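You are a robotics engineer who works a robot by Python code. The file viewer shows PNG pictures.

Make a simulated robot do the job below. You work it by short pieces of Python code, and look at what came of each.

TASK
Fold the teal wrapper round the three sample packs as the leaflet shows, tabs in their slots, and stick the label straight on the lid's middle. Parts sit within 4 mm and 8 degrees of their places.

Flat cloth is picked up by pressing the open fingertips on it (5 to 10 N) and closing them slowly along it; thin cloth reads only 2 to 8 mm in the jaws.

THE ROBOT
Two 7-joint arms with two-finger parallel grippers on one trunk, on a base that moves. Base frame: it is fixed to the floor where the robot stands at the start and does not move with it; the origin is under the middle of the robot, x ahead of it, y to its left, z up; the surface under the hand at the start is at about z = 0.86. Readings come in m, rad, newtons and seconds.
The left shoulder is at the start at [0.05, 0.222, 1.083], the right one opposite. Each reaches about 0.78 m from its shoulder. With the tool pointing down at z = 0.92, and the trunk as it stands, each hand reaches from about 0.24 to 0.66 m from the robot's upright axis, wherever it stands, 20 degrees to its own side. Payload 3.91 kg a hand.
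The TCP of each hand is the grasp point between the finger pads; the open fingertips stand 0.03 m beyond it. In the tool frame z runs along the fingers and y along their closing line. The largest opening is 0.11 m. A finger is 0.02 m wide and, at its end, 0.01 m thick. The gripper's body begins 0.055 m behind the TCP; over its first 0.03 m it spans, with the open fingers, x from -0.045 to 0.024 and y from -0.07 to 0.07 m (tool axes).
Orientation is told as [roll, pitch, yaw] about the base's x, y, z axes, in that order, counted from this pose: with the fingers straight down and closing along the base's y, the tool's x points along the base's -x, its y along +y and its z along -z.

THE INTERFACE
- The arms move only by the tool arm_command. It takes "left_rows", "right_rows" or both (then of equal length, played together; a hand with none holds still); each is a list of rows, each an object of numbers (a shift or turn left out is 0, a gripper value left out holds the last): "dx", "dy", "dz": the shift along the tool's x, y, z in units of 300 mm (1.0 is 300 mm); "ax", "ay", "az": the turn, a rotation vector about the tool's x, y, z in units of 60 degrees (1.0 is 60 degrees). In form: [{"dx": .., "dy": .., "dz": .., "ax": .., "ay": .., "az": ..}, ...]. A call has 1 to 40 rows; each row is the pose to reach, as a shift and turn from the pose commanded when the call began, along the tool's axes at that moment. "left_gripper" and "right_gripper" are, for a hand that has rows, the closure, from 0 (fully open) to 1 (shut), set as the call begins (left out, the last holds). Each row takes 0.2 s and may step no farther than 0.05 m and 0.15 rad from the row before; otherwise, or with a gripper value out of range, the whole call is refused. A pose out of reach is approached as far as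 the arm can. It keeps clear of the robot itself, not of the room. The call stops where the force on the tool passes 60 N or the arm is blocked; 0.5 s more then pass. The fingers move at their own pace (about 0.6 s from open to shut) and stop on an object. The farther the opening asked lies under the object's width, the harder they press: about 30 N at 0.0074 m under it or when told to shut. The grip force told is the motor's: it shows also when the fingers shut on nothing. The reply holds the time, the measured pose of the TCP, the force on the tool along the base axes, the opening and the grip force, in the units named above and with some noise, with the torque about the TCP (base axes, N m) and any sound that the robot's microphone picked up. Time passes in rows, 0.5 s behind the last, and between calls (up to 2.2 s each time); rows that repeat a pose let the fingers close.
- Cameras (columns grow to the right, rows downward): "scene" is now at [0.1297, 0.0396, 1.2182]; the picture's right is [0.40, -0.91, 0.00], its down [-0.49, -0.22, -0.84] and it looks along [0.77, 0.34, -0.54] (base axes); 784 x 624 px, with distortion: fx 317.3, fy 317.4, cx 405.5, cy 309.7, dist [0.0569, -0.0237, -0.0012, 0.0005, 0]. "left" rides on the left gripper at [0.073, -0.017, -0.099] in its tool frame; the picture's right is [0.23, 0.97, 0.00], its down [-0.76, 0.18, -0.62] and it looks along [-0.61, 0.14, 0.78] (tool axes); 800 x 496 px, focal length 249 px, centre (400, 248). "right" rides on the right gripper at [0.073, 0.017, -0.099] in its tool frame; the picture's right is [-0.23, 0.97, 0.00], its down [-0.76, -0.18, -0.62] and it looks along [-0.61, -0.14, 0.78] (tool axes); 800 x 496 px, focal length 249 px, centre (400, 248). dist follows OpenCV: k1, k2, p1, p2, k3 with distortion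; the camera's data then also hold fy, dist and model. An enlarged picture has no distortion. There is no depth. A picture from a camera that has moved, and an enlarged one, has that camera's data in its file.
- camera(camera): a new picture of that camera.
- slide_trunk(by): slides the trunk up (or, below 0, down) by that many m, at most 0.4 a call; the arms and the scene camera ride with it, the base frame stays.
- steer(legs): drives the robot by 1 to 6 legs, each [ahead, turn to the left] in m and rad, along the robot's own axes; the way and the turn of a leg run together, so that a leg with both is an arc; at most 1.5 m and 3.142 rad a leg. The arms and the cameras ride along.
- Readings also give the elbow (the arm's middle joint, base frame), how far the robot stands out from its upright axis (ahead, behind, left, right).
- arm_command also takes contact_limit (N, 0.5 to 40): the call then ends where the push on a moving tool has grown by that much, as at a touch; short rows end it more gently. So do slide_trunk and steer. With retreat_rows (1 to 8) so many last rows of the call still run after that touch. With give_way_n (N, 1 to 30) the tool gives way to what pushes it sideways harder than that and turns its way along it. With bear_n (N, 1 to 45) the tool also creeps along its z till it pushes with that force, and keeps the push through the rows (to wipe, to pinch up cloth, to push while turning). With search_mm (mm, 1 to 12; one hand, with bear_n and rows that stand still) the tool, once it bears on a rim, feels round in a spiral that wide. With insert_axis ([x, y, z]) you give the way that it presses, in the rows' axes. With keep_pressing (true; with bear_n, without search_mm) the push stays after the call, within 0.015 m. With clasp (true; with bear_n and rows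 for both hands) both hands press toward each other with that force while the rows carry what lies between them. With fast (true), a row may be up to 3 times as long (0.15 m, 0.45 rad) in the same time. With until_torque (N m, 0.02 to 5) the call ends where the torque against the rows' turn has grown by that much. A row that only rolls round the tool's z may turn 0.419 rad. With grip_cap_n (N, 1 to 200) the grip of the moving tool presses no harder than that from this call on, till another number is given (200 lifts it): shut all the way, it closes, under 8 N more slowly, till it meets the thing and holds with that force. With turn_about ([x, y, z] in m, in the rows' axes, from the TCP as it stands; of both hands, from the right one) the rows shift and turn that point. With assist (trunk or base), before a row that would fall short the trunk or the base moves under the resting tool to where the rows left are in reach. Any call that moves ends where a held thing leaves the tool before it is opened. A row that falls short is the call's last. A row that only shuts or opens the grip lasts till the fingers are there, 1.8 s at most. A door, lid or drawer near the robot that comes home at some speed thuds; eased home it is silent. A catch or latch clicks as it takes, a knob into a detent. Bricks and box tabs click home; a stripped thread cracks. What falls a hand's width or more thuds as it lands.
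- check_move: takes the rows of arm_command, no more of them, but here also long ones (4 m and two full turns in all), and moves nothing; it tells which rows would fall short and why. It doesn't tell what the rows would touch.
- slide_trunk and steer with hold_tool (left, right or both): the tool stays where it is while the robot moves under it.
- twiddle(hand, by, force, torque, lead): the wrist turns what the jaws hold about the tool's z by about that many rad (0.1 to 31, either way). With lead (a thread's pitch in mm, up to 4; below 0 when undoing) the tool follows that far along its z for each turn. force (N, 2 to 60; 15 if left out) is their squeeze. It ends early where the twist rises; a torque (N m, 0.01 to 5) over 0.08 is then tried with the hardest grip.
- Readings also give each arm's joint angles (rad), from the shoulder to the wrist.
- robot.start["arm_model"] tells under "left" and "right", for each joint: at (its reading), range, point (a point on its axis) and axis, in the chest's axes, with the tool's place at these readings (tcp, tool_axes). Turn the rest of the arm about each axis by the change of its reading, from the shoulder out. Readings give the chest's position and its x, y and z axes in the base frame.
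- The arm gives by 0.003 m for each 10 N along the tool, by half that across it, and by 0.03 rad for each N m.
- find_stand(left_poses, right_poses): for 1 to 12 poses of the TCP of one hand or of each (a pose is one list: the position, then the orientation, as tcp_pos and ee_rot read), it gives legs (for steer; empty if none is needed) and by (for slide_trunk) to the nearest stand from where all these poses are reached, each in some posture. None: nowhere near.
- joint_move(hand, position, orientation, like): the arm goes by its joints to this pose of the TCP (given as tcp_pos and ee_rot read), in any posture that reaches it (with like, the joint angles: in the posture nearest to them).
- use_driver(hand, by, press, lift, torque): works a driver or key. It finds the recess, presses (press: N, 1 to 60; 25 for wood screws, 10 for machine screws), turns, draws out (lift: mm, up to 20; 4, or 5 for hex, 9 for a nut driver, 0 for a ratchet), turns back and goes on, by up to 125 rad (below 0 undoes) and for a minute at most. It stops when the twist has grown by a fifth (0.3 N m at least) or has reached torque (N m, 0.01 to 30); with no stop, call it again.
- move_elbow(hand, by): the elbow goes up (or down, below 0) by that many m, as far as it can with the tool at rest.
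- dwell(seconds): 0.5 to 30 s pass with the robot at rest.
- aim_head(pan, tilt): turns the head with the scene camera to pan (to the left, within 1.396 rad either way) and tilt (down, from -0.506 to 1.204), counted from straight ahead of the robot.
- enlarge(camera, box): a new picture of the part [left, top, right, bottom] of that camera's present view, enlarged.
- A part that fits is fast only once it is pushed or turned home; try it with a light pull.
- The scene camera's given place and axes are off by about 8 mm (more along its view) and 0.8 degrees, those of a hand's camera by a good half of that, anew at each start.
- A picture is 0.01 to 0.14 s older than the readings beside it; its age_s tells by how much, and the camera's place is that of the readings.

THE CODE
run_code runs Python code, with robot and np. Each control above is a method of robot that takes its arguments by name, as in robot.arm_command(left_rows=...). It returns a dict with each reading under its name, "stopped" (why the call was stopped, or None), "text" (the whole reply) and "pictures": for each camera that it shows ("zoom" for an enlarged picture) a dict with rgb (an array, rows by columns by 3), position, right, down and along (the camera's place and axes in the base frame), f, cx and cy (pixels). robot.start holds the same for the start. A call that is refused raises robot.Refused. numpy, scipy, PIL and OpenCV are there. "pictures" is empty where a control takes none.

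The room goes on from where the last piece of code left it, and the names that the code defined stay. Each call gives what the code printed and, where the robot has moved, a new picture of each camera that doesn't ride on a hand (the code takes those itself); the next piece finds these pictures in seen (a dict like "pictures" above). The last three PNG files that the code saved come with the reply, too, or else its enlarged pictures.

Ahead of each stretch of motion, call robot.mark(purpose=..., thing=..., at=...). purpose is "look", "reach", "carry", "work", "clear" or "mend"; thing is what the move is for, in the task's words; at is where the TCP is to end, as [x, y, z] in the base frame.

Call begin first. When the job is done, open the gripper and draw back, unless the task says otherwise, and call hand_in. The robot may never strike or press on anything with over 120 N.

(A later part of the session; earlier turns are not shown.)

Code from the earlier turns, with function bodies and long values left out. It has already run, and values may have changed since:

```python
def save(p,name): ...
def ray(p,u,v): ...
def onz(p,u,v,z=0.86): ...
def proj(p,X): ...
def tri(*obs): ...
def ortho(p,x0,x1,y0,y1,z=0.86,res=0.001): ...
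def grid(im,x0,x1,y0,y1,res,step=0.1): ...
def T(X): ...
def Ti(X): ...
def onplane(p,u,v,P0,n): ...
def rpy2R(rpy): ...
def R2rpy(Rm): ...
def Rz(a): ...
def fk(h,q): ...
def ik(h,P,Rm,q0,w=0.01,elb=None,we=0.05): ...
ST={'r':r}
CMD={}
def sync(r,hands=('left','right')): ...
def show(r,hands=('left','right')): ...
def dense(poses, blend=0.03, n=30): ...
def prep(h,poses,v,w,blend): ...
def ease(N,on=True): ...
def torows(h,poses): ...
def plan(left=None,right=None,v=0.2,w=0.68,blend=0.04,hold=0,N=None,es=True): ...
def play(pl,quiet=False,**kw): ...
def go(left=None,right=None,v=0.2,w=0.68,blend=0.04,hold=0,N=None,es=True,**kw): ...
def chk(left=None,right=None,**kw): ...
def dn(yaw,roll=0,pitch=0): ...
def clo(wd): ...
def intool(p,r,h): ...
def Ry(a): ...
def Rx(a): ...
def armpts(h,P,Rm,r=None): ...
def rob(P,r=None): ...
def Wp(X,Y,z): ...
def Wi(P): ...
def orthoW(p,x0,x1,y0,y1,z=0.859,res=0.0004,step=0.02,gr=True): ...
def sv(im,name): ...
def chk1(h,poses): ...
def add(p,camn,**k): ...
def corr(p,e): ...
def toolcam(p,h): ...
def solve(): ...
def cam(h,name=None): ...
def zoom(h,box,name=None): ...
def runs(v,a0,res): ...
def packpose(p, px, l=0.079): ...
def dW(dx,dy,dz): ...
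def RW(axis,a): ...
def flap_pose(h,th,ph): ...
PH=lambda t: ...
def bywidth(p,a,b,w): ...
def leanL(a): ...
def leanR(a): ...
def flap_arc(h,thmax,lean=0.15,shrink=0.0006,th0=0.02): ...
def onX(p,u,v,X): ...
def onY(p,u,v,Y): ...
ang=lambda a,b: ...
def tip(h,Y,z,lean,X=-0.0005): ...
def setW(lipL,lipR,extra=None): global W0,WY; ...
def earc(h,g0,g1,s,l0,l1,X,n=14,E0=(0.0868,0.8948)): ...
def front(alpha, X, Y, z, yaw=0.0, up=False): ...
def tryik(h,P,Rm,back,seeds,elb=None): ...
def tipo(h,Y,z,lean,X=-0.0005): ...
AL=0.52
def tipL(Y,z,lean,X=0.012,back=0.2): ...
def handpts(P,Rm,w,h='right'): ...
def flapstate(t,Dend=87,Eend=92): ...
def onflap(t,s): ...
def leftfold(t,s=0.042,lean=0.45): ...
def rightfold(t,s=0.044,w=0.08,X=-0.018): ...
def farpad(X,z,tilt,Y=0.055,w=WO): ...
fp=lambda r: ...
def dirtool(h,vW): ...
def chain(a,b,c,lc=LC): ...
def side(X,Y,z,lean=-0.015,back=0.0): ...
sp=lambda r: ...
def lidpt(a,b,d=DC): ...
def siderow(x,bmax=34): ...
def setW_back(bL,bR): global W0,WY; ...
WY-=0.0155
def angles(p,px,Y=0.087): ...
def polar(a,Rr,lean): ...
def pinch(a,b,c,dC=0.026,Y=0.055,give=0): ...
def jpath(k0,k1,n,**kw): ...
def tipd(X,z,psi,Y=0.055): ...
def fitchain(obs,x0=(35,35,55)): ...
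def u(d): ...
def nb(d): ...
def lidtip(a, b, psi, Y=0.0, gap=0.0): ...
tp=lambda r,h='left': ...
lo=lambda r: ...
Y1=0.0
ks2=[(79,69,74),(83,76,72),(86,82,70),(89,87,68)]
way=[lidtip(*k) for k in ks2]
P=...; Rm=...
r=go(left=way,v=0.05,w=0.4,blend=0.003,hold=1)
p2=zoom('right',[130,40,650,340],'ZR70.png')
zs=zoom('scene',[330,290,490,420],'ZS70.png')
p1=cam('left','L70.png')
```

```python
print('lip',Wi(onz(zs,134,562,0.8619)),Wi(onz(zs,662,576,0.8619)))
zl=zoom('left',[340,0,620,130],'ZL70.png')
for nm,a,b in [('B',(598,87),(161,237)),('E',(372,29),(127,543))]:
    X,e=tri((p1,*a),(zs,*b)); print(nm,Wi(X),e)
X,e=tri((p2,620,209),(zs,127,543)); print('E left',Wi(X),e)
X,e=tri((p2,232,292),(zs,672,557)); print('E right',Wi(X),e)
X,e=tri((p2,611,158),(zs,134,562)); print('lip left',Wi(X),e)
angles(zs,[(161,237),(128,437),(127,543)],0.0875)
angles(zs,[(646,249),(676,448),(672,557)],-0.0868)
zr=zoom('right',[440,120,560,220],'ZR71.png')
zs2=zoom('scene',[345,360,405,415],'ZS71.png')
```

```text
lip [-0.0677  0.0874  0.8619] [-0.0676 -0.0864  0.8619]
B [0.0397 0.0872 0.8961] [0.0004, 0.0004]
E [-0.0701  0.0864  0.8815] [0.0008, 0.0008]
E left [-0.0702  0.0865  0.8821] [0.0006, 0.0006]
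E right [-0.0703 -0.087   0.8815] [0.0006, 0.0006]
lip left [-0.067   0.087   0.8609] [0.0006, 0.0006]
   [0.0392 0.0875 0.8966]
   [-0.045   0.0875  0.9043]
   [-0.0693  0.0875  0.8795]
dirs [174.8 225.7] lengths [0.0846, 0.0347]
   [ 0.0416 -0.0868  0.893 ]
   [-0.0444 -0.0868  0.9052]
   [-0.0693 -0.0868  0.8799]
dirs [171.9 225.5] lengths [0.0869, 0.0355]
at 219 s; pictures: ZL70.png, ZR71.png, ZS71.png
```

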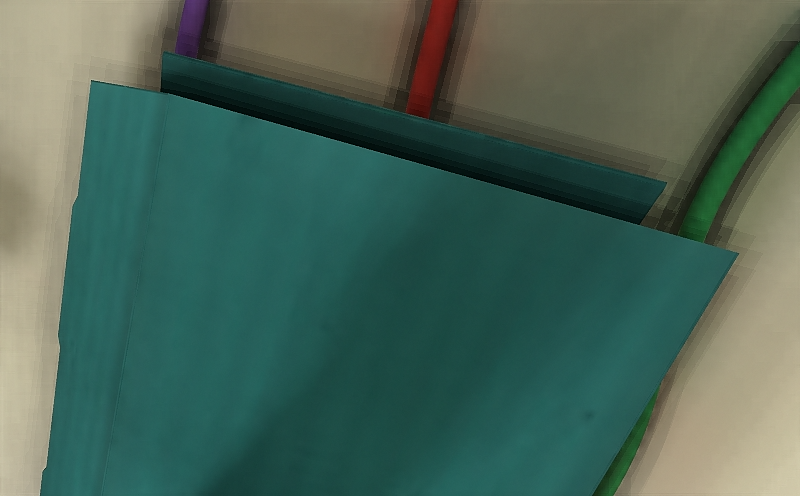

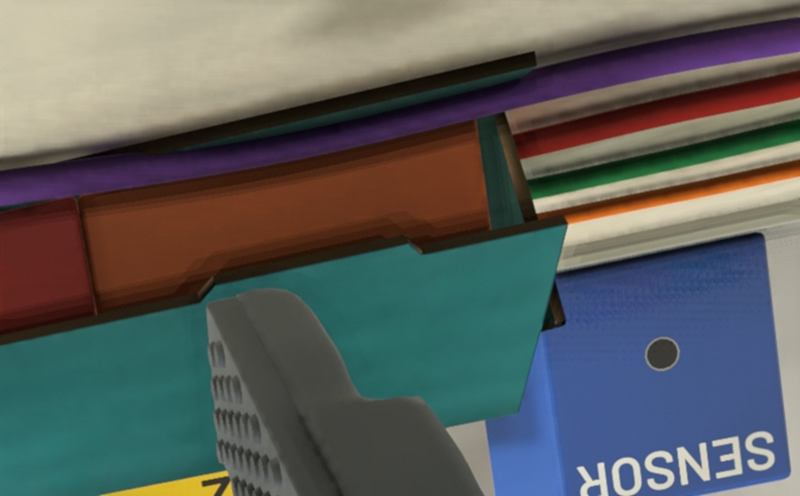

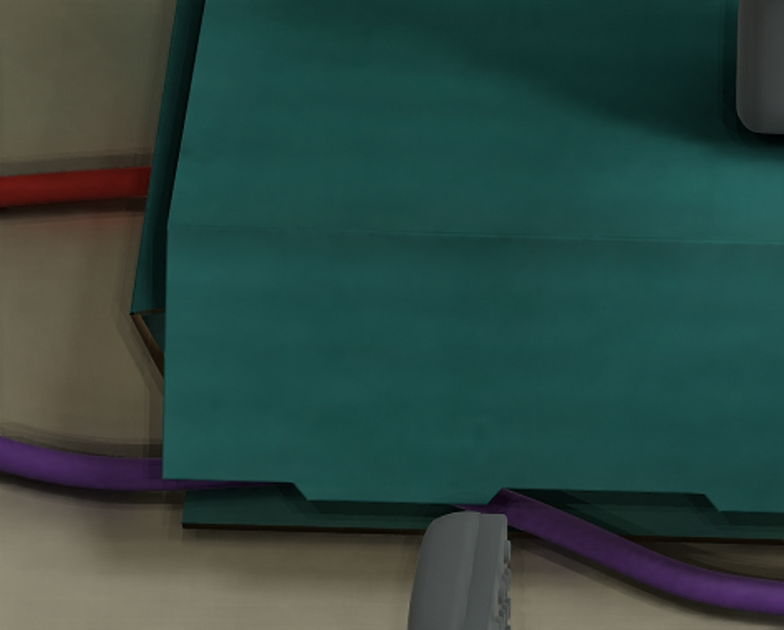

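```python
sync(ST['r'],('right',))
w0=[front(AL,-0.077,Y1,0.882)]
robot.mark(purpose='reach',thing="wrapper's front flap",at=[float(x) for x in w0[-1][0]])
r=go(right=w0,v=0.06)
wr=[front(AL,-0.0712,Y1,0.8785),front(AL,-0.0675,Y1,0.874),front(AL,-0.0635,Y1,0.8695)]
PL,RL=CMD['left']
wl=[(PL+dW(0,0,-0.0045),RL)] if callable(dW) else None
robot.mark(purpose='work',thing="wrapper's front flap",at=[float(x) for x in wr[-1][0]])
r=go(right=wr,left=wl,v=0.025,blend=0.002,hold=2)
FW=lambda r,h: np.round(Rz(-WY)@np.array(r[h+'_wrist_force']),1)
print(lo(r),tp(r),FW(r,'left'),FW(r,'right'))
p2=zoom('right',[150,40,630,320],'ZR72.png')
zs=zoom('scene',[330,290,490,420],'ZS72.png')
zl=zoom('left',[340,0,620,180],'ZL72.png')
```

```text
t 220.1 stopped None base [-0.0073, 0.3009, 0.428] chest [-0.0059, 0.2998, 1.2379]
  right [0.2826, 0.4236, 0.9045] [0.0, -1.051, 0.388] F [0.4, -0.5, 0.6] Tq [0.01, 0.0, -0.01] w 0.0797 0.0 elb [0.3426, 0.1711, 1.0353] q [0.834, 0.199, -1.97, 2.039, -0.283, -1.96, 1.897]
t 221.8 stopped None base [-0.0073, 0.3009, 0.428] chest [-0.0059, 0.3007, 1.2378]
  left [0.3618, 0.4574, 0.931] [-0.384, -0.002, -1.184] F [-1.5, 0.8, 6.9] Tq [-0.01, 0.05, -0.03] w 0.0 20.3 elb [0.1994, 0.6579, 1.148] q [1.264, 0.119, -1.564, 1.236, 1.632, -1.625, -0.489]
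  right [0.2941, 0.4309, 0.8933] [0.006, -1.051, 0.385] F [-1.0, -0.9, 1.9] Tq [0.13, -0.01, 0.04] w 0.0797 0.0 elb [0.3456, 0.1684, 1.0347] q [0.834, 0.211, -1.962, 1.988, -0.283, -1.892, 1.906]
[-0.0644  0.0024  0.8699] [-0.0241  0.001   0.9032] [-1.1  1.3  6.9] [-1.3 -0.4  1.9]
at 222 s; pictures: scene, ZR72.png, ZS72.png, ZL72.png
```

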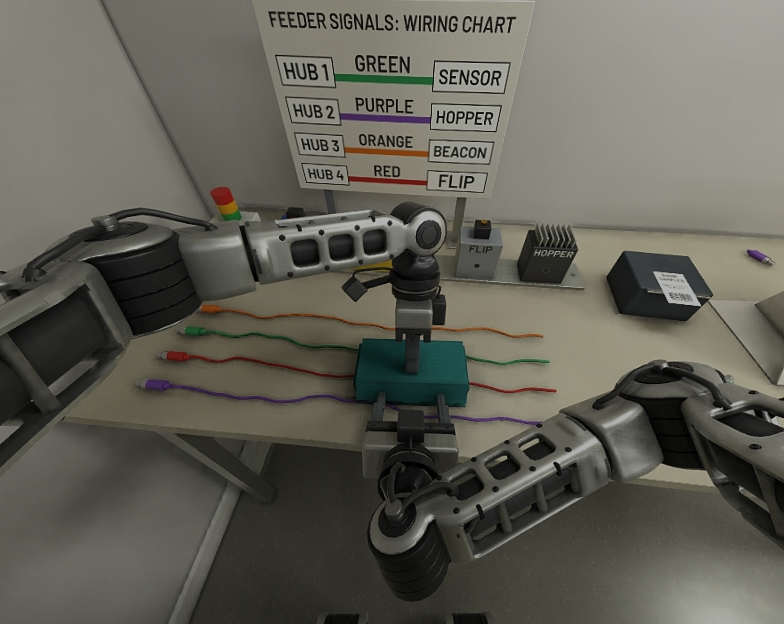

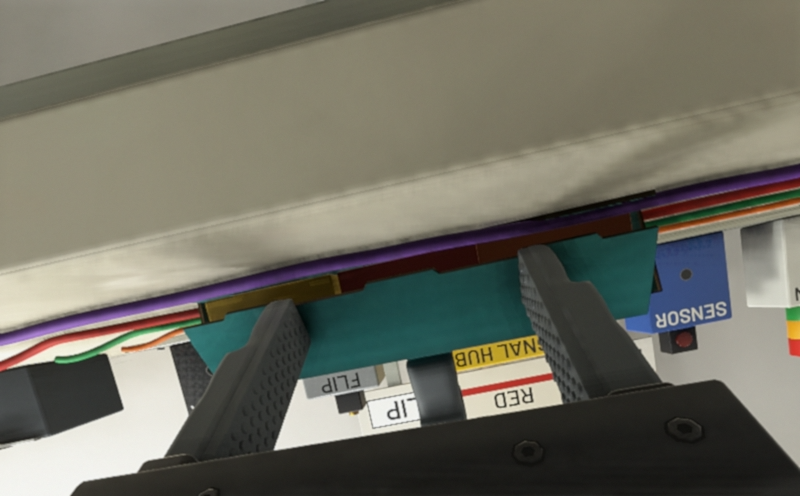

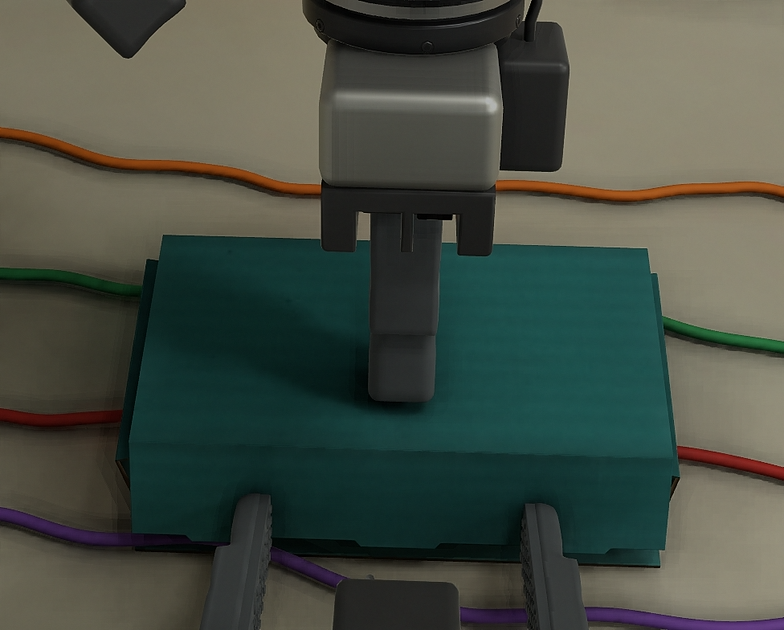

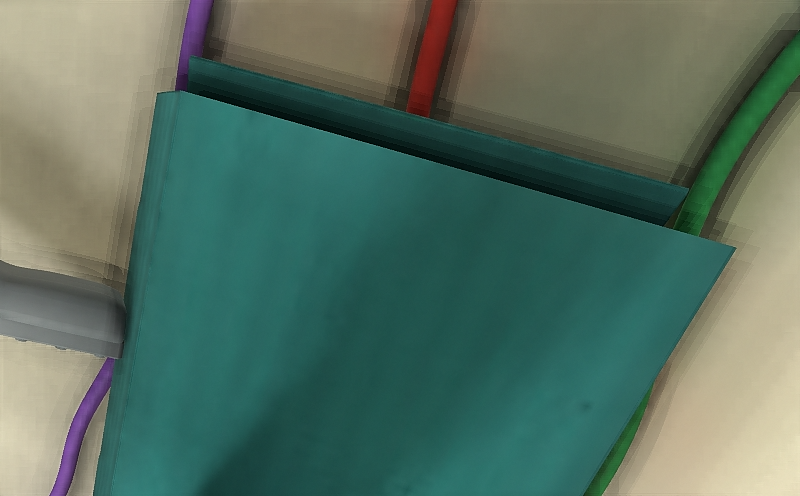

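```python
print('lip',Wi(onz(zs,135,549,0.8619)),Wi(onz(zs,661,565,0.8619)))
for nm,a,b in [('B',(736,248),(162,235)),('C',(184,91),(131,442)),('E',(158,94),(135,533)),('wallF',(189,57),(116,460)),('wallB',(688,188),(147,259))]:
    X,e=tri((zl,*a),(zs,*b)); print(nm,Wi(X),e)
X,e=tri((p2,658,229),(zs,135,533)); print('E left',Wi(X),e)
X,e=tri((p2,186,331),(zs,665,549)); print('E right',Wi(X),e)
X,e=tri((p2,650,313),(zs,131,442)); print('C left',Wi(X),e)
X,e=tri((p2,655,191),(zs,135,549)); print('lip left',Wi(X),e)
```

```text
lip [-0.0633  0.0877  0.8619] [-0.064  -0.0865  0.8619]
B [0.0409 0.0872 0.8956] [0.0004, 0.0004]
C [-0.0453  0.0869  0.9012] [0.0, 0.0]
E [-0.0625  0.0868  0.8721] [0.0001, 0.0001]
wallF [-0.0482  0.0919  0.8945] [0.0003, 0.0003]
wallB [0.0312 0.0919 0.894 ] [0.0, 0.0]
E left [-0.0633  0.0865  0.8737] [0.0001, 0.0001]
E right [-0.0636 -0.0859  0.8734] [0.0003, 0.0003]
C left [-0.0461  0.0872  0.9024] [0.0005, 0.0005]
lip left [-0.0631  0.0875  0.8617] [0.0002, 0.0002]
at 222 s; pictures: none, as the robot has not moved
```

```python
wr=[front(AL,-0.0612,Y1,0.8672),front(AL,-0.0585,Y1,0.866)]
PL,RL=CMD['left']
wl=[(PL+dW(0,0,-0.0015),RL)]
robot.mark(purpose='work',thing="wrapper's front flap",at=[float(x) for x in wr[-1][0]])
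r=go(right=wr,left=wl,v=0.015,blend=0.001,hold=2)
print(lo(r),tp(r),FW(r,'left'),FW(r,'right'))
p2=zoom('right',[150,40,630,320],'ZR73.png')
zs=zoom('scene',[330,290,490,420],'ZS73.png')
zl=zoom('left',[340,0,620,180],'ZL73.png')
```

```text
t 223.1 stopped None base [-0.0073, 0.3009, 0.428] chest [-0.0057, 0.3007, 1.2378]
  left [0.3635, 0.4555, 0.9288] [-0.382, -0.001, -1.182] F [0.0, 0.0, 4.9] Tq [-0.03, 0.04, -0.04] w 0.0 21.0 elb [0.2004, 0.6546, 1.1468] q [1.26, 0.117, -1.564, 1.23, 1.628, -1.62, -0.492]
  right [0.298, 0.4303, 0.8891] [0.0, -1.049, 0.39] F [-2.3, -1.1, 1.6] Tq [0.02, 0.03, -0.02] w 0.0798 0.0 elb [0.3439, 0.1658, 1.0361] q [0.834, 0.216, -1.958, 1.972, -0.281, -1.874, 1.908]
[-0.0611  0.0003  0.8657] [-0.0232 -0.0014  0.901 ] [0.  0.  4.9] [-2.5 -0.1  1.6]
at 223 s; pictures: scene, ZR73.png, ZS73.png, ZL73.png
```

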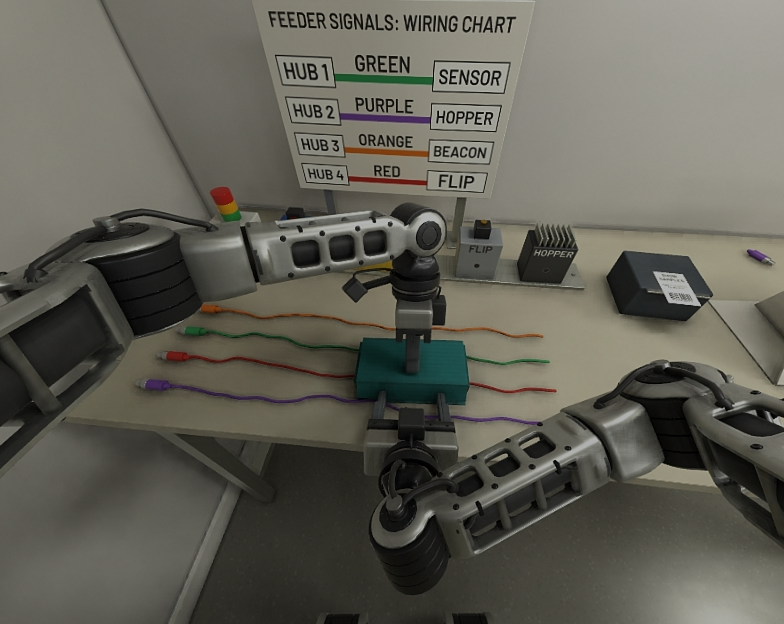

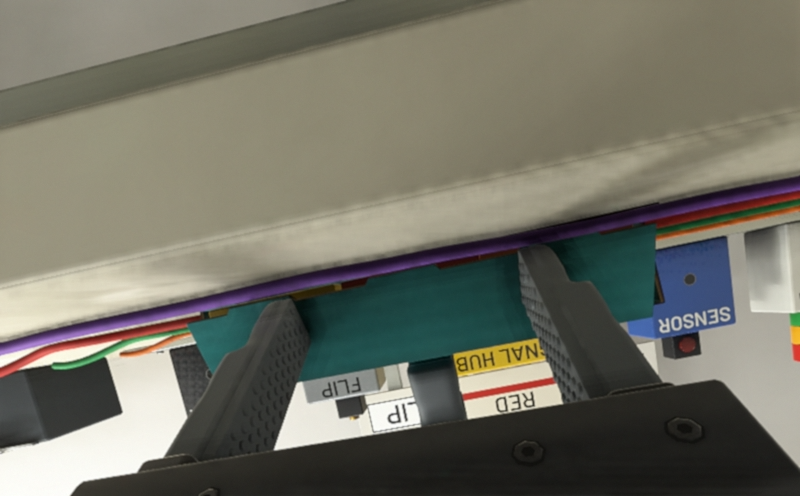

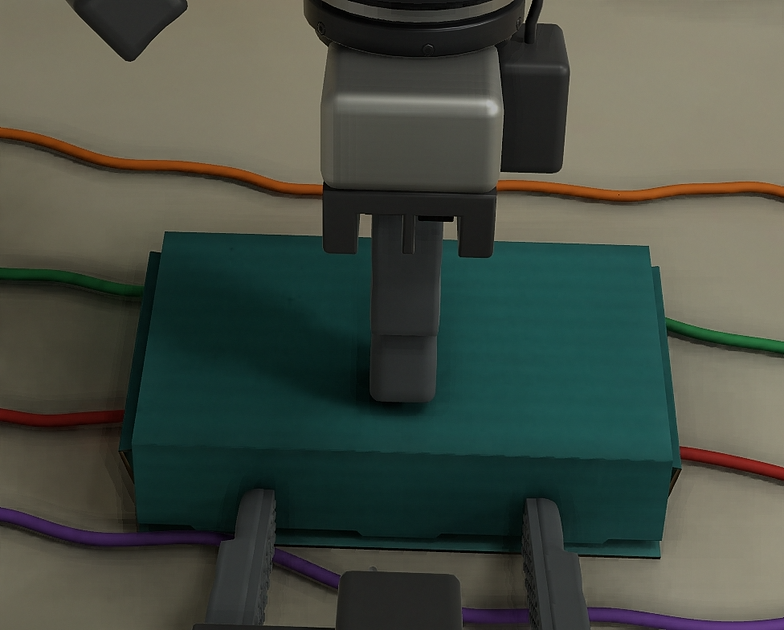

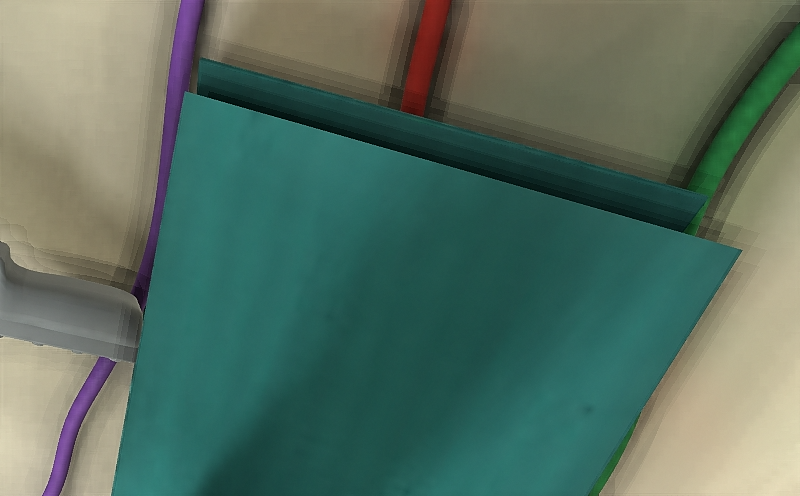

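```python
print('lip',Wi(onz(zs,138,540,0.8619)),Wi(onz(zs,661,556,0.8619)))
for nm,a,b in [('B',(742,251),(164,232)),('C',(185,92),(133,443)),('wallF',(200,58),(120,449))]:
    X,e=tri((zl,*a),(zs,*b)); print(nm,Wi(X),e)
X,e=tri((p2,655,224),(zs,140,524)); print('E left',Wi(X),e)
X,e=tri((p2,189,324),(zs,664,540)); print('E right',Wi(X),e)
X,e=tri((p2,652,318),(zs,133,443)); print('C left',Wi(X),e)
z2=zoom('scene',[385,378,445,412],'ZS74.png')
z3=zoom('scene',[425,370,480,412],'ZS75.png')
```

```text
lip [-0.0601  0.087   0.8619] [-0.0608 -0.0869  0.8619]
B [0.0432 0.0865 0.8943] [0.0006, 0.0006]
C [-0.0435  0.0865  0.8974] [0.0003, 0.0003]
wallF [-0.0436  0.0912  0.8934] [0.0003, 0.0003]
E left [-0.0563  0.0863  0.866 ] [0.0001, 0.0001]
E right [-0.0567 -0.0875  0.8656] [0.0002, 0.0002]
C left [-0.0441  0.0865  0.8985] [0.0002, 0.0002]
at 223 s; pictures: ZS74.png, ZS75.png
```

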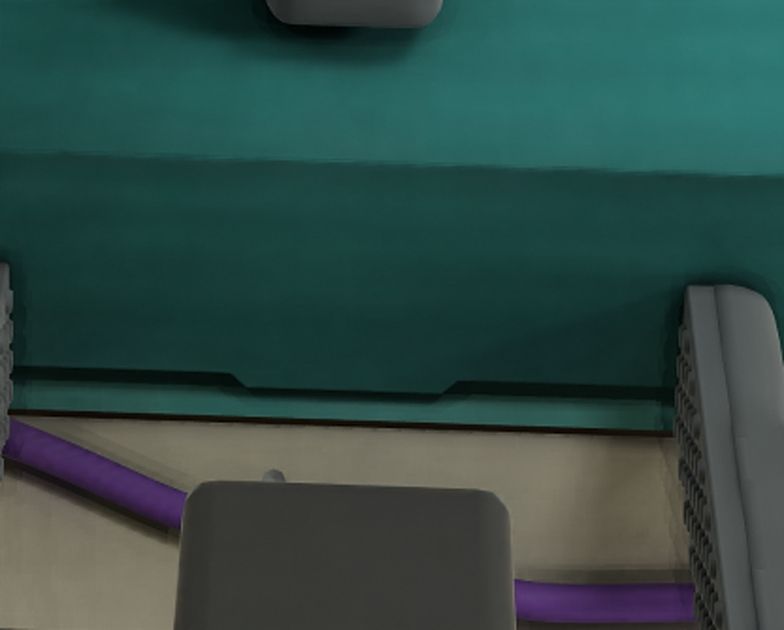

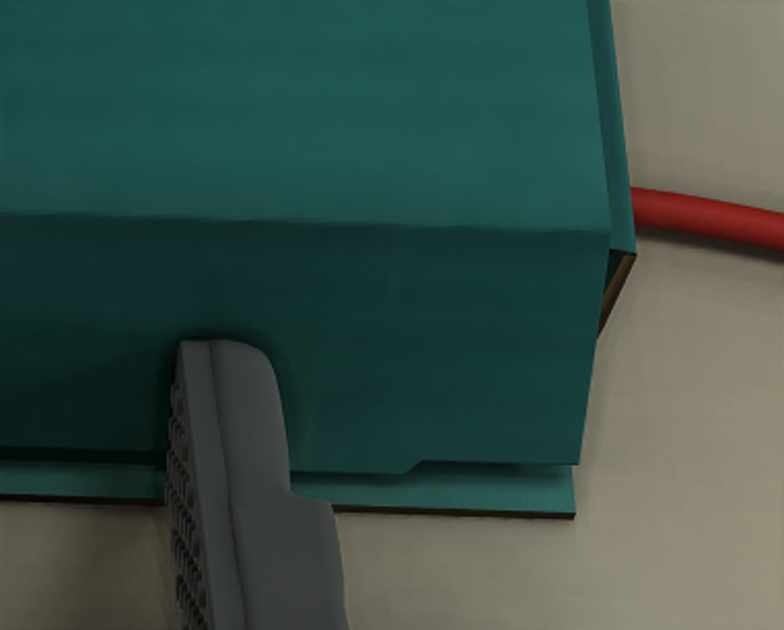

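```python
wr=[front(AL,-0.0542,Y1,0.8655)]
PL,RL=CMD['left']
wl=[(PL+dW(0,0,-0.0007),RL)]
robot.mark(purpose='work',thing="wrapper's tabs",at=[float(x) for x in wr[-1][0]])
r=go(right=wr,left=wl,v=0.01,blend=0.001,hold=2)
print(lo(r),tp(r),FW(r,'left'),FW(r,'right'))
p2=zoom('right',[150,40,630,320],'ZR76.png')
zs=zoom('scene',[330,290,490,420],'ZS76.png')
z3=zoom('scene',[425,370,480,412],'ZS77.png')
```

```text
t 224.4 stopped None base [-0.0073, 0.3009, 0.428] chest [-0.0056, 0.3008, 1.2379]
  left [0.3634, 0.4575, 0.9283] [-0.376, -0.002, -1.182] F [2.6, 1.7, 6.2] Tq [0.07, -0.06, -0.03] w 0.0 20.7 elb [0.1997, 0.6549, 1.1483] q [1.26, 0.119, -1.564, 1.232, 1.625, -1.616, -0.49]
  right [0.2999, 0.4313, 0.8875] [-0.005, -1.044, 0.393] F [-4.6, -1.0, -0.9] Tq [0.0, 0.07, 0.02] w 0.0798 0.0 elb [0.3455, 0.1633, 1.0334] q [0.838, 0.22, -1.953, 1.969, -0.272, -1.862, 1.904]
[-0.0591  0.0004  0.8639] [-0.0224  0.0005  0.9004] [3.1 0.6 6.2] [-4.6  0.8 -0.9]
at 224 s; pictures: scene, ZR76.png, ZS76.png, ZS77.png
```

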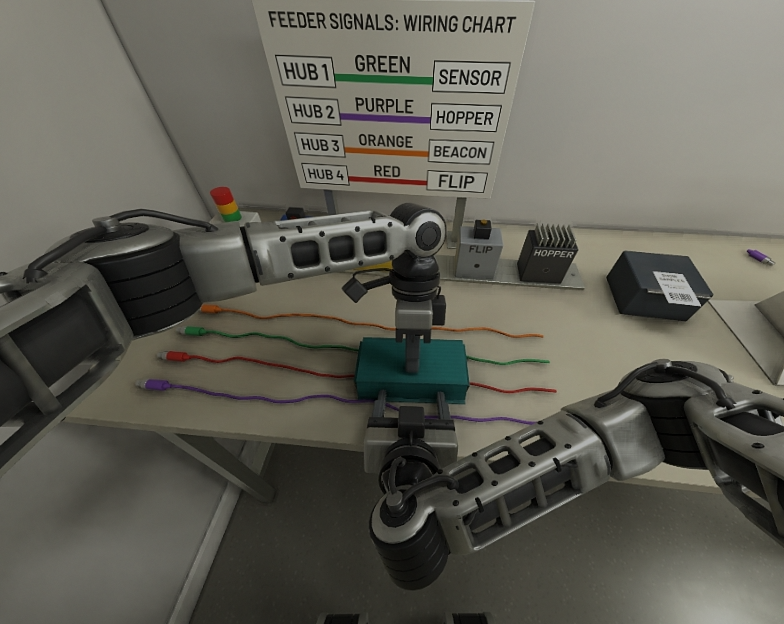

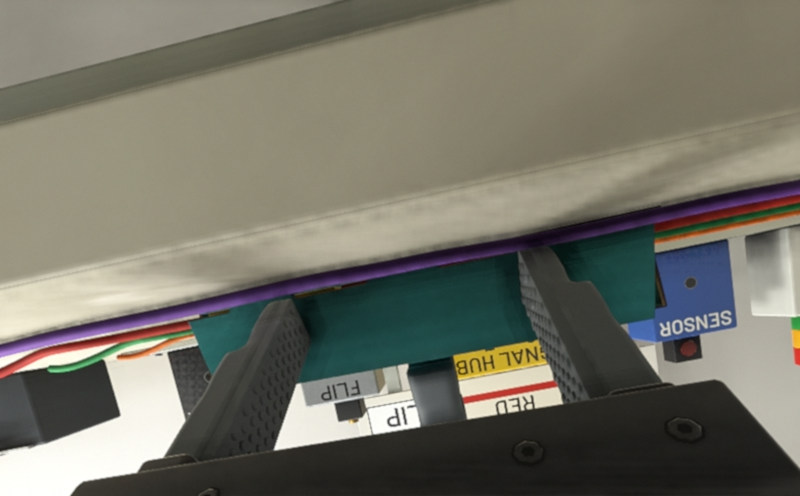

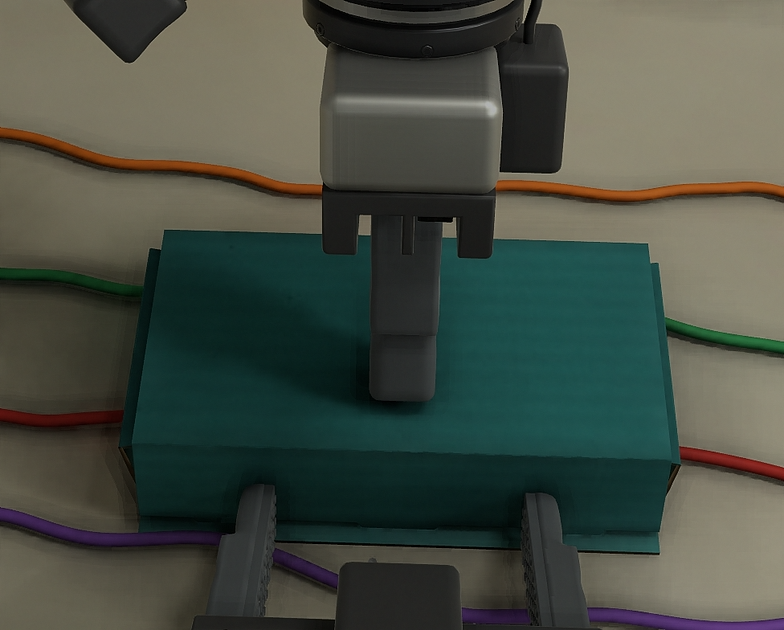

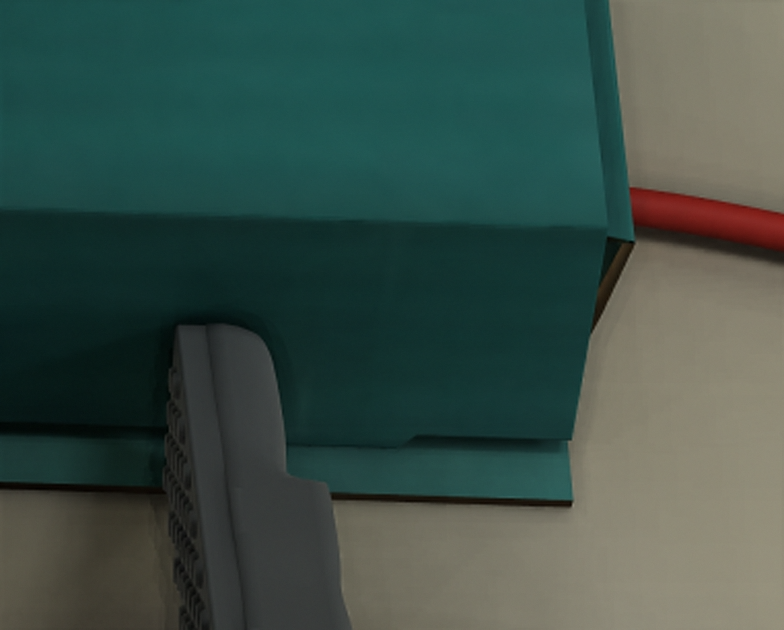

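```python
print('lip',Wi(onz(z3,572,500,0.8619)),'tab',Wi(onz(z3,400,447,0.8619)),Wi(onz(z3,300,446,0.8619)))
X,e=tri((p2,654,224),(zs,142,515)); print('E left',Wi(X),e)
X,e=tri((p2,191,322),(z3,572,440)); print('E right',Wi(X),e)
X,e=tri((p2,653,320),(zs,133,443)); print('C left',Wi(X),e)
print([l for l in r['text'].split('\n') if 'ound' in l or 'lick' in l])
```

```text
lip [-0.0596 -0.0864  0.8619] tab [-0.0537 -0.0674  0.8619] [-0.0539 -0.0561  0.8619]
E left [-0.0531  0.0868  0.8655] [0.0006, 0.0006]
E right [-0.0534 -0.086   0.8649] [0.0006, 0.0006]
C left [-0.0441  0.0868  0.8985] [0.0001, 0.0001]
[]
at 224 s; pictures: none, as the robot has not moved
```

```python
wr=[front(AL,-0.0500,Y1,0.8668)]
PL,RL=CMD['left']
wl=[(PL+dW(-0.001,0,-0.0003),RL)]
robot.mark(purpose='work',thing="wrapper's tabs",at=[float(x) for x in wr[-1][0]])
r=go(right=wr,left=wl,v=0.01,blend=0.001,hold=2)
print(lo(r),tp(r),FW(r,'left'),FW(r,'right'))
p2=zoom('right',[150,40,630,320],'ZR78.png')
zs=zoom('scene',[330,290,490,420],'ZS78.png')
z3=zoom('scene',[425,370,480,412],'ZS79.png')
```

```text
t 225.7 stopped None base [-0.0073, 0.3009, 0.428] chest [-0.0056, 0.3008, 1.2379]
  left [0.3655, 0.457, 0.928] [-0.372, -0.002, -1.177] F [4.5, 2.3, 5.3] Tq [0.07, -0.15, 0.01] w 0.0 20.1 elb [0.1997, 0.6549, 1.1483] q [1.262, 0.119, -1.566, 1.234, 1.62, -1.614, -0.487]
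  right [0.303, 0.4326, 0.8871] [-0.001, -1.042, 0.392] F [-7.4, -3.4, -1.8] Tq [-0.02, 0.1, -0.02] w 0.0798 0.0 elb [0.3493, 0.1656, 1.0362] q [0.852, 0.218, -1.958, 1.963, -0.255, -1.855, 1.915]
[-0.0558  0.0005  0.8635] [-0.0205 -0.0009  0.9001] [5.  0.4 5.3] [-8.1 -0.3 -1.8]
at 226 s; pictures: scene, ZR78.png, ZS78.png, ZS79.png
```

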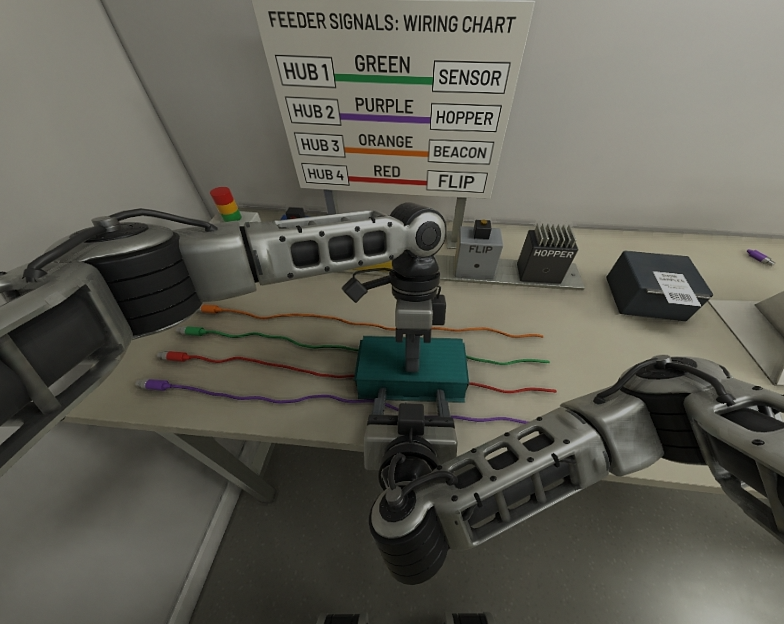

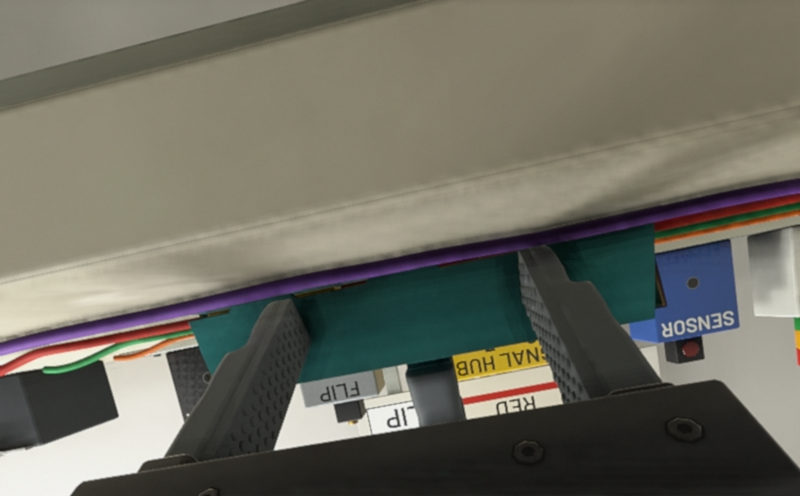

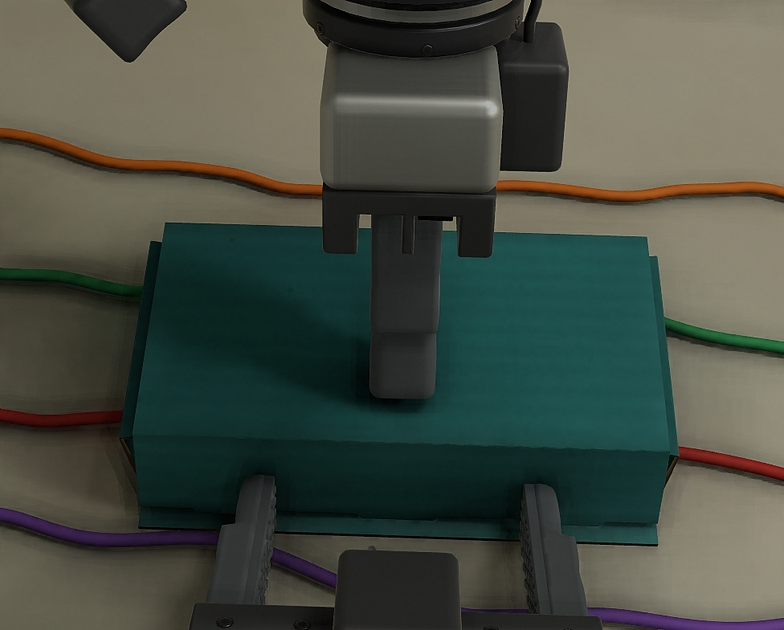

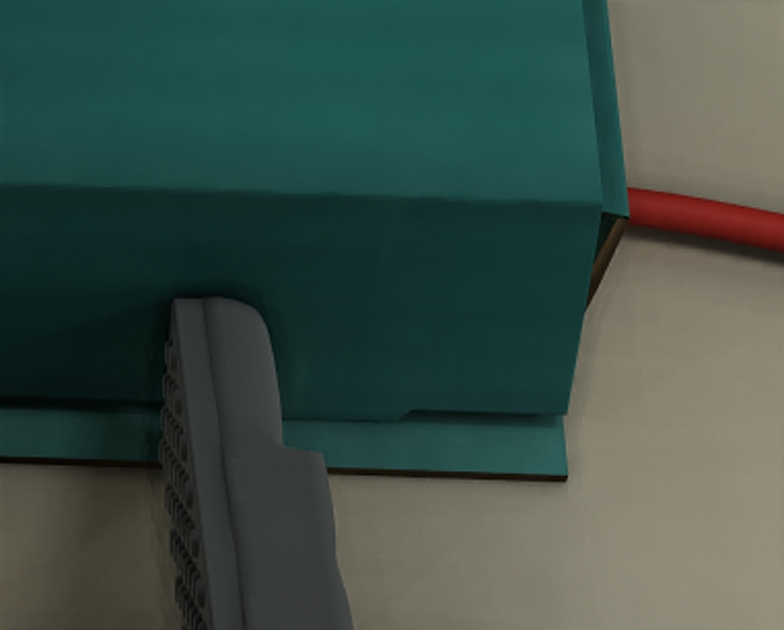

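```python
pS=cam('scene','S80.png')
ze=zoom('scene',[280,400,560,500],'ZS80.png')
way=[front(0.52,-0.063,Y1,0.867),front(0.3,-0.064,Y1,0.876),front(0.09,-0.0625,Y1,0.877),front(0.09,-0.044,Y1,0.871)]
print(chk1('right',way))
hp=handpts(*way[-1],0.08); print(hp['body'].round(3)); print(hp['cam'].round(3))
```

```text
right hand would fall short: row 3 (row 3: the arm would meet the robot's body; short by 0.003 m and 0.122 rad; another posture of the arm reaches the last pose; with assist the robot looks for a place from which the rows are in reach)
[[-0.124 -0.07   0.933]
 [-0.188 -0.07   0.939]
 [-0.124  0.07   0.933]
 [-0.188  0.07   0.939]
 [-0.13  -0.07   0.864]
 [-0.195 -0.07   0.87 ]
 [-0.13   0.07   0.864]
 [-0.195  0.07   0.87 ]]
[[-0.21  -0.008  0.841]
 [-0.161 -0.008  0.836]
 [-0.21   0.042  0.841]
 [-0.161  0.042  0.836]
 [-0.215 -0.008  0.791]
 [-0.165 -0.008  0.786]
 [-0.215  0.042  0.791]
 [-0.165  0.042  0.786]]
at 226 s; pictures: scene, S80.png, ZS80.png
```

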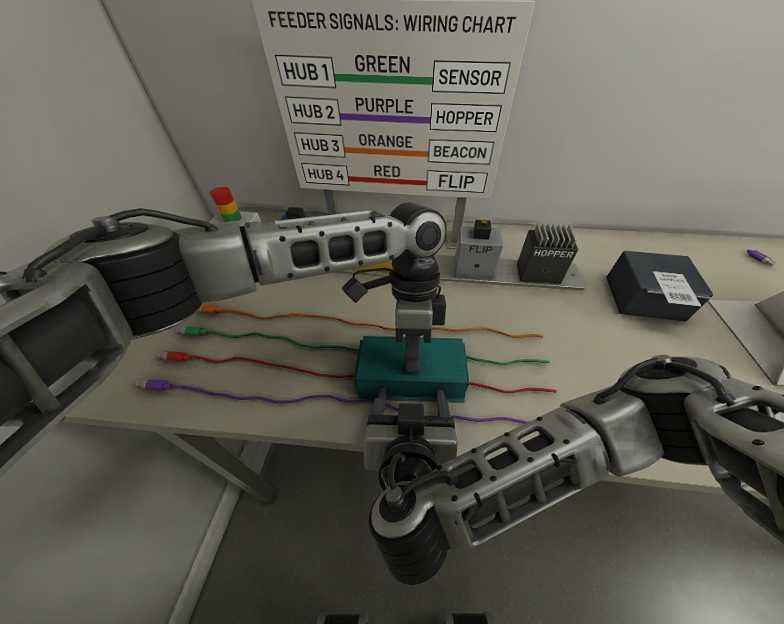

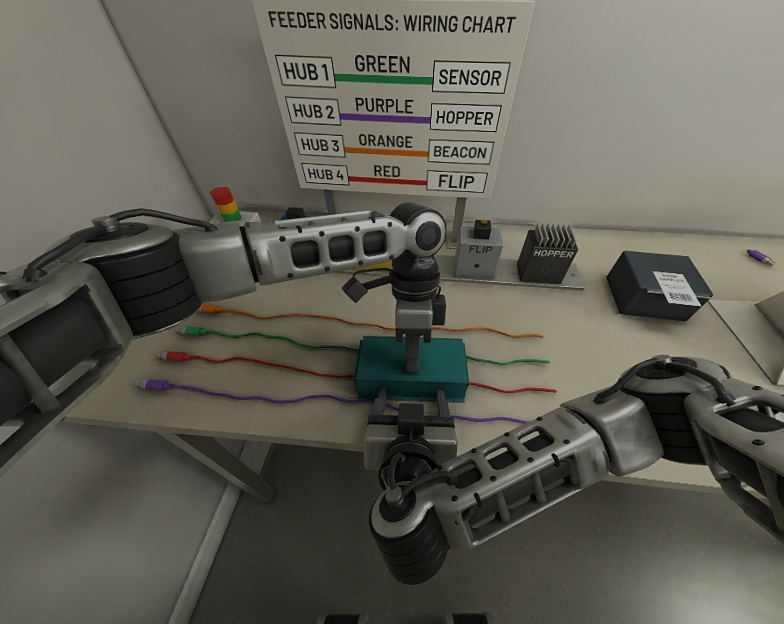

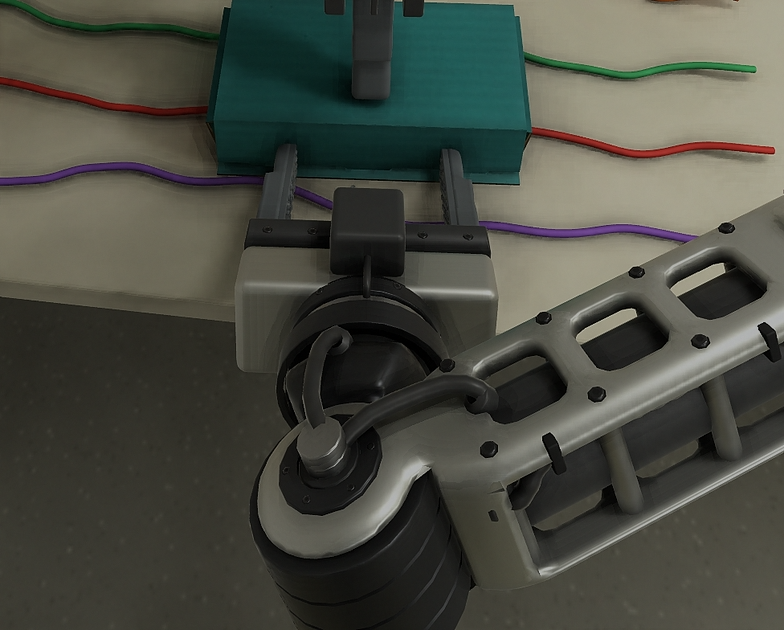

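```python
print(Wi(onz(ze,0,281,0.8605)),Wi(onz(ze,230,302,0.8605)))
for al in (0.25,0.2,0.16,0.12,0.09):
    out=[]
    for X in (-0.064,-0.058,-0.052,-0.046):
        t=chk1('right',[front(0.4,-0.06,Y1,0.87),front(al,X,Y1,0.873)])
        out.append('ok' if 'every row' in t else t[t.find('short by'):t.find('short by')+32])
    print(al,out)
```

```text
[-0.1187  0.1956  0.8605] [-0.1261  0.072   0.8605]
0.25 ['ok', 'ok', 'ok', 'ok']
0.2 ['ok', 'ok', 'ok', 'ok']
0.16 ['short by 0.002 m and 0.052 rad; ', 'ok', 'ok', 'ok']
0.12 ['short by 0.003 m and 0.087 rad; ', 'ok', 'ok', 'ok']
0.09 ['short by 0.004 m and 0.105 rad; ', 'ok', 'ok', 'ok']
at 226 s; pictures: scene
```

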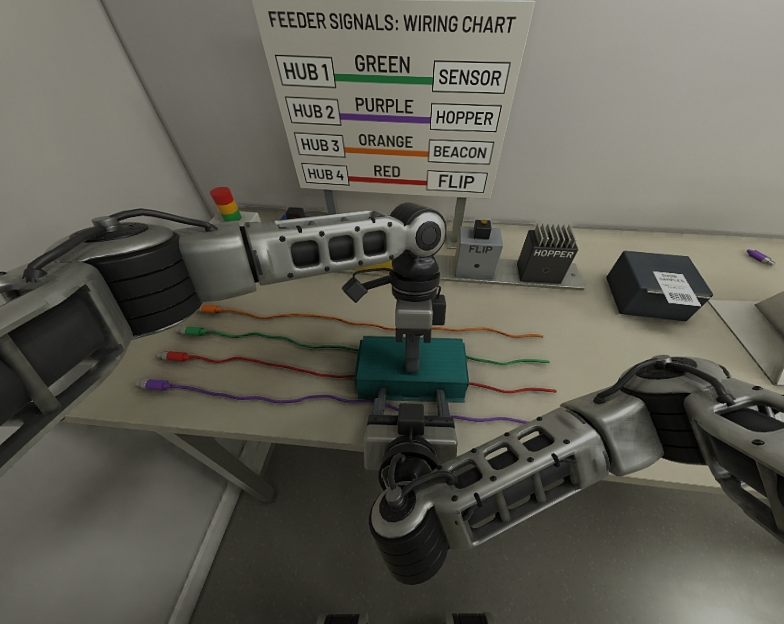

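```python
way=[front(0.50,-0.059,Y1,0.867),front(0.38,-0.0625,Y1,0.873),front(0.23,-0.0615,Y1,0.8765)]
robot.mark(purpose='mend',thing="wrapper's front flap",at=[float(x) for x in way[-1][0]])
r=go(right=way,v=0.03,w=0.35,blend=0.002,hold=1)
print(lo(r),tp(r),FW(r,'left'),FW(r,'right'))
p2=zoom('right',[150,40,630,320],'ZR81.png')
zs=zoom('scene',[330,290,490,420],'ZS81.png')
zl=zoom('left',[300,0,620,200],'ZL81.png')
```

```text
t 227.6 stopped None base [-0.0073, 0.3009, 0.428] chest [-0.0054, 0.3009, 1.2378]
  right [0.2906, 0.4272, 0.8915] [0.013, -1.34, 0.376] F [1.0, 0.0, -0.2] Tq [-0.04, -0.04, 0.0] w 0.0797 0.1 elb [0.3209, 0.1576, 1.0112] q [0.712, 0.194, -2.019, 1.847, -0.67, -1.939, 1.887]
[-0.0633  0.0003  0.8751] [-0.022  -0.0003  0.8992] [2.  0.6 7.4] [ 0.9 -0.4 -0.2]
at 228 s; pictures: scene, ZR81.png, ZS81.png, ZL81.png
```

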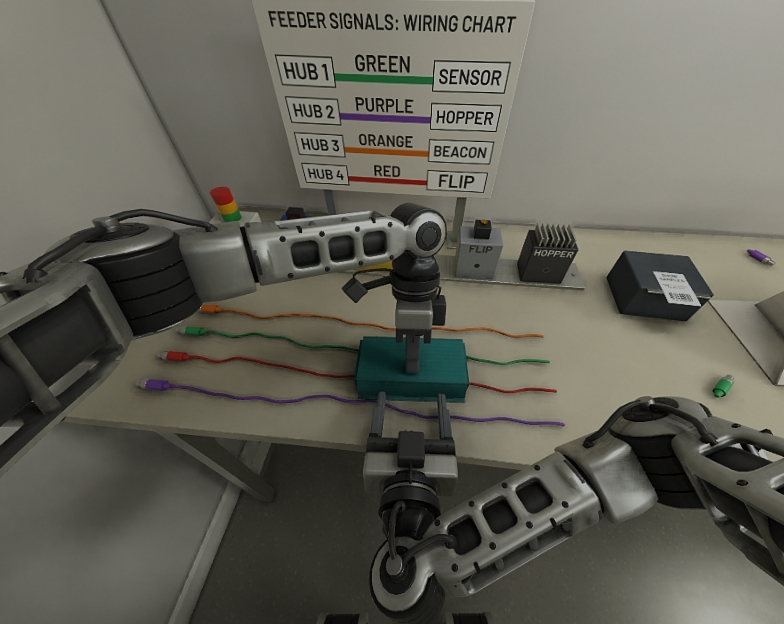

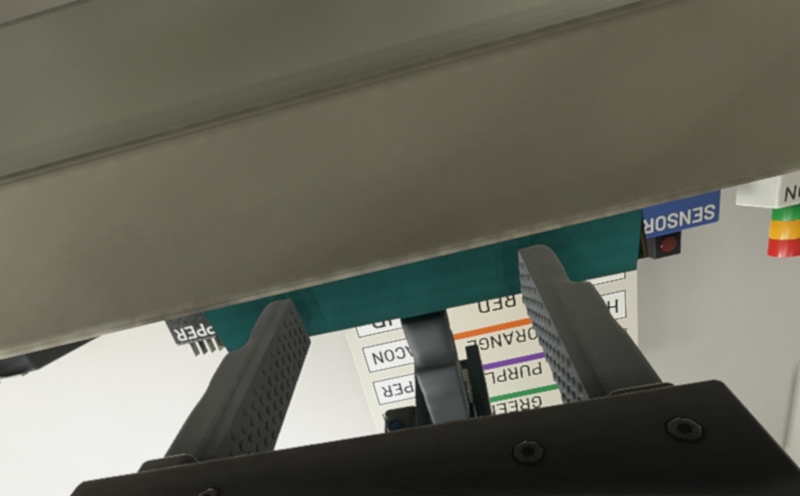

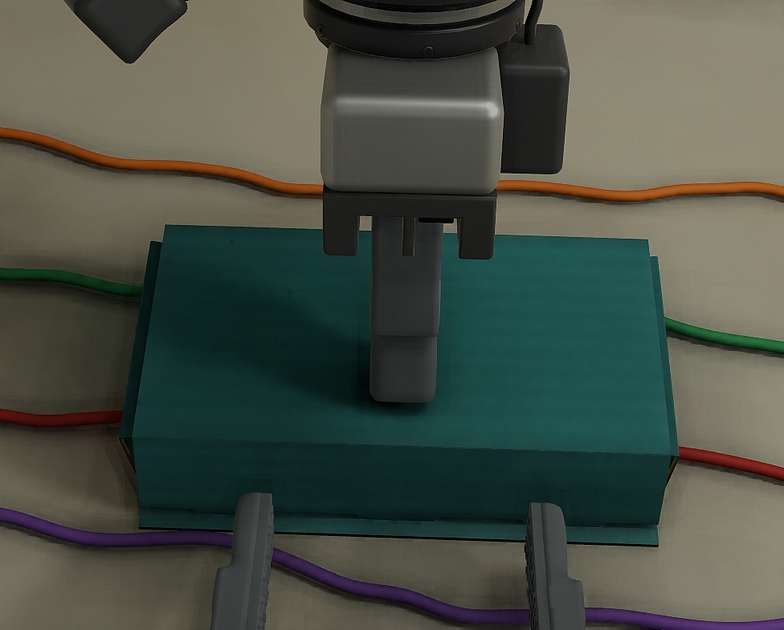

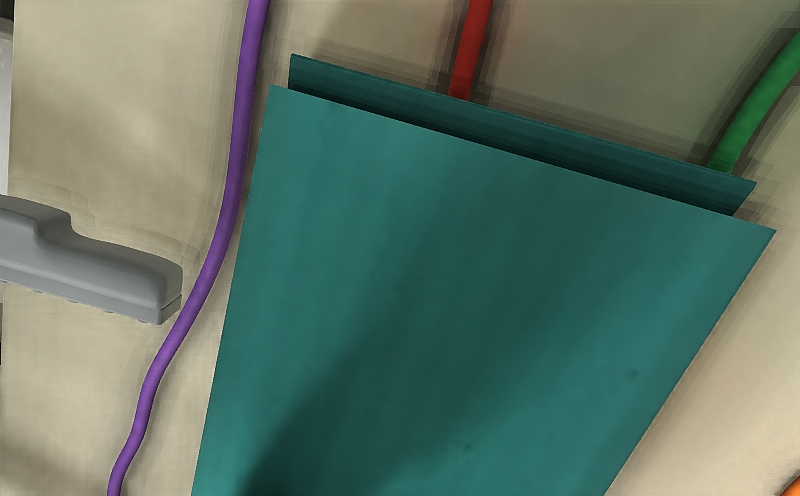

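```python
sync(ST['r'],('right',))
way=[front(0.16,-0.057,Y1,0.8715),front(0.11,-0.052,Y1,0.8695)]
robot.mark(purpose='work',thing="wrapper's tabs",at=[float(x) for x in front(0.11,-0.0425,Y1,0.8712)[0]])
pl=plan(right=way,v=0.03,w=0.3,blend=0.001,es=False)
pl['right']+=[front(0.11,-0.0495,Y1,0.8693),front(0.11,-0.047,Y1,0.8698),front(0.11,-0.0445,Y1,0.8706)]+[front(0.11,-0.0425,Y1,0.8712)]*3
r=play(pl)
print(lo(r),tp(r),FW(r,'left'),FW(r,'right'))
zs=zoom('scene',[330,290,490,420],'ZS82.png')
z3=zoom('scene',[425,370,480,412],'ZS83.png')
```

```text
t 229.5 stopped None base [-0.0073, 0.3009, 0.428] chest [-0.0065, 0.3005, 1.238]
  right [0.3056, 0.4338, 0.8828] [-0.008, -1.455, 0.398] F [-4.5, -2.4, -3.0] Tq [-0.01, 0.08, -0.06] w 0.0797 0.2 elb [0.2893, 0.1337, 0.986] q [0.559, 0.236, -1.873, 1.719, -0.92, -1.791, 1.827]
[-0.0452  0.0006  0.8696] [-0.0225  0.0003  0.8996] [4.7 1.5 6.2] [-5.1 -0.5 -3. ]
at 230 s; pictures: scene, ZS82.png, ZS83.png
```

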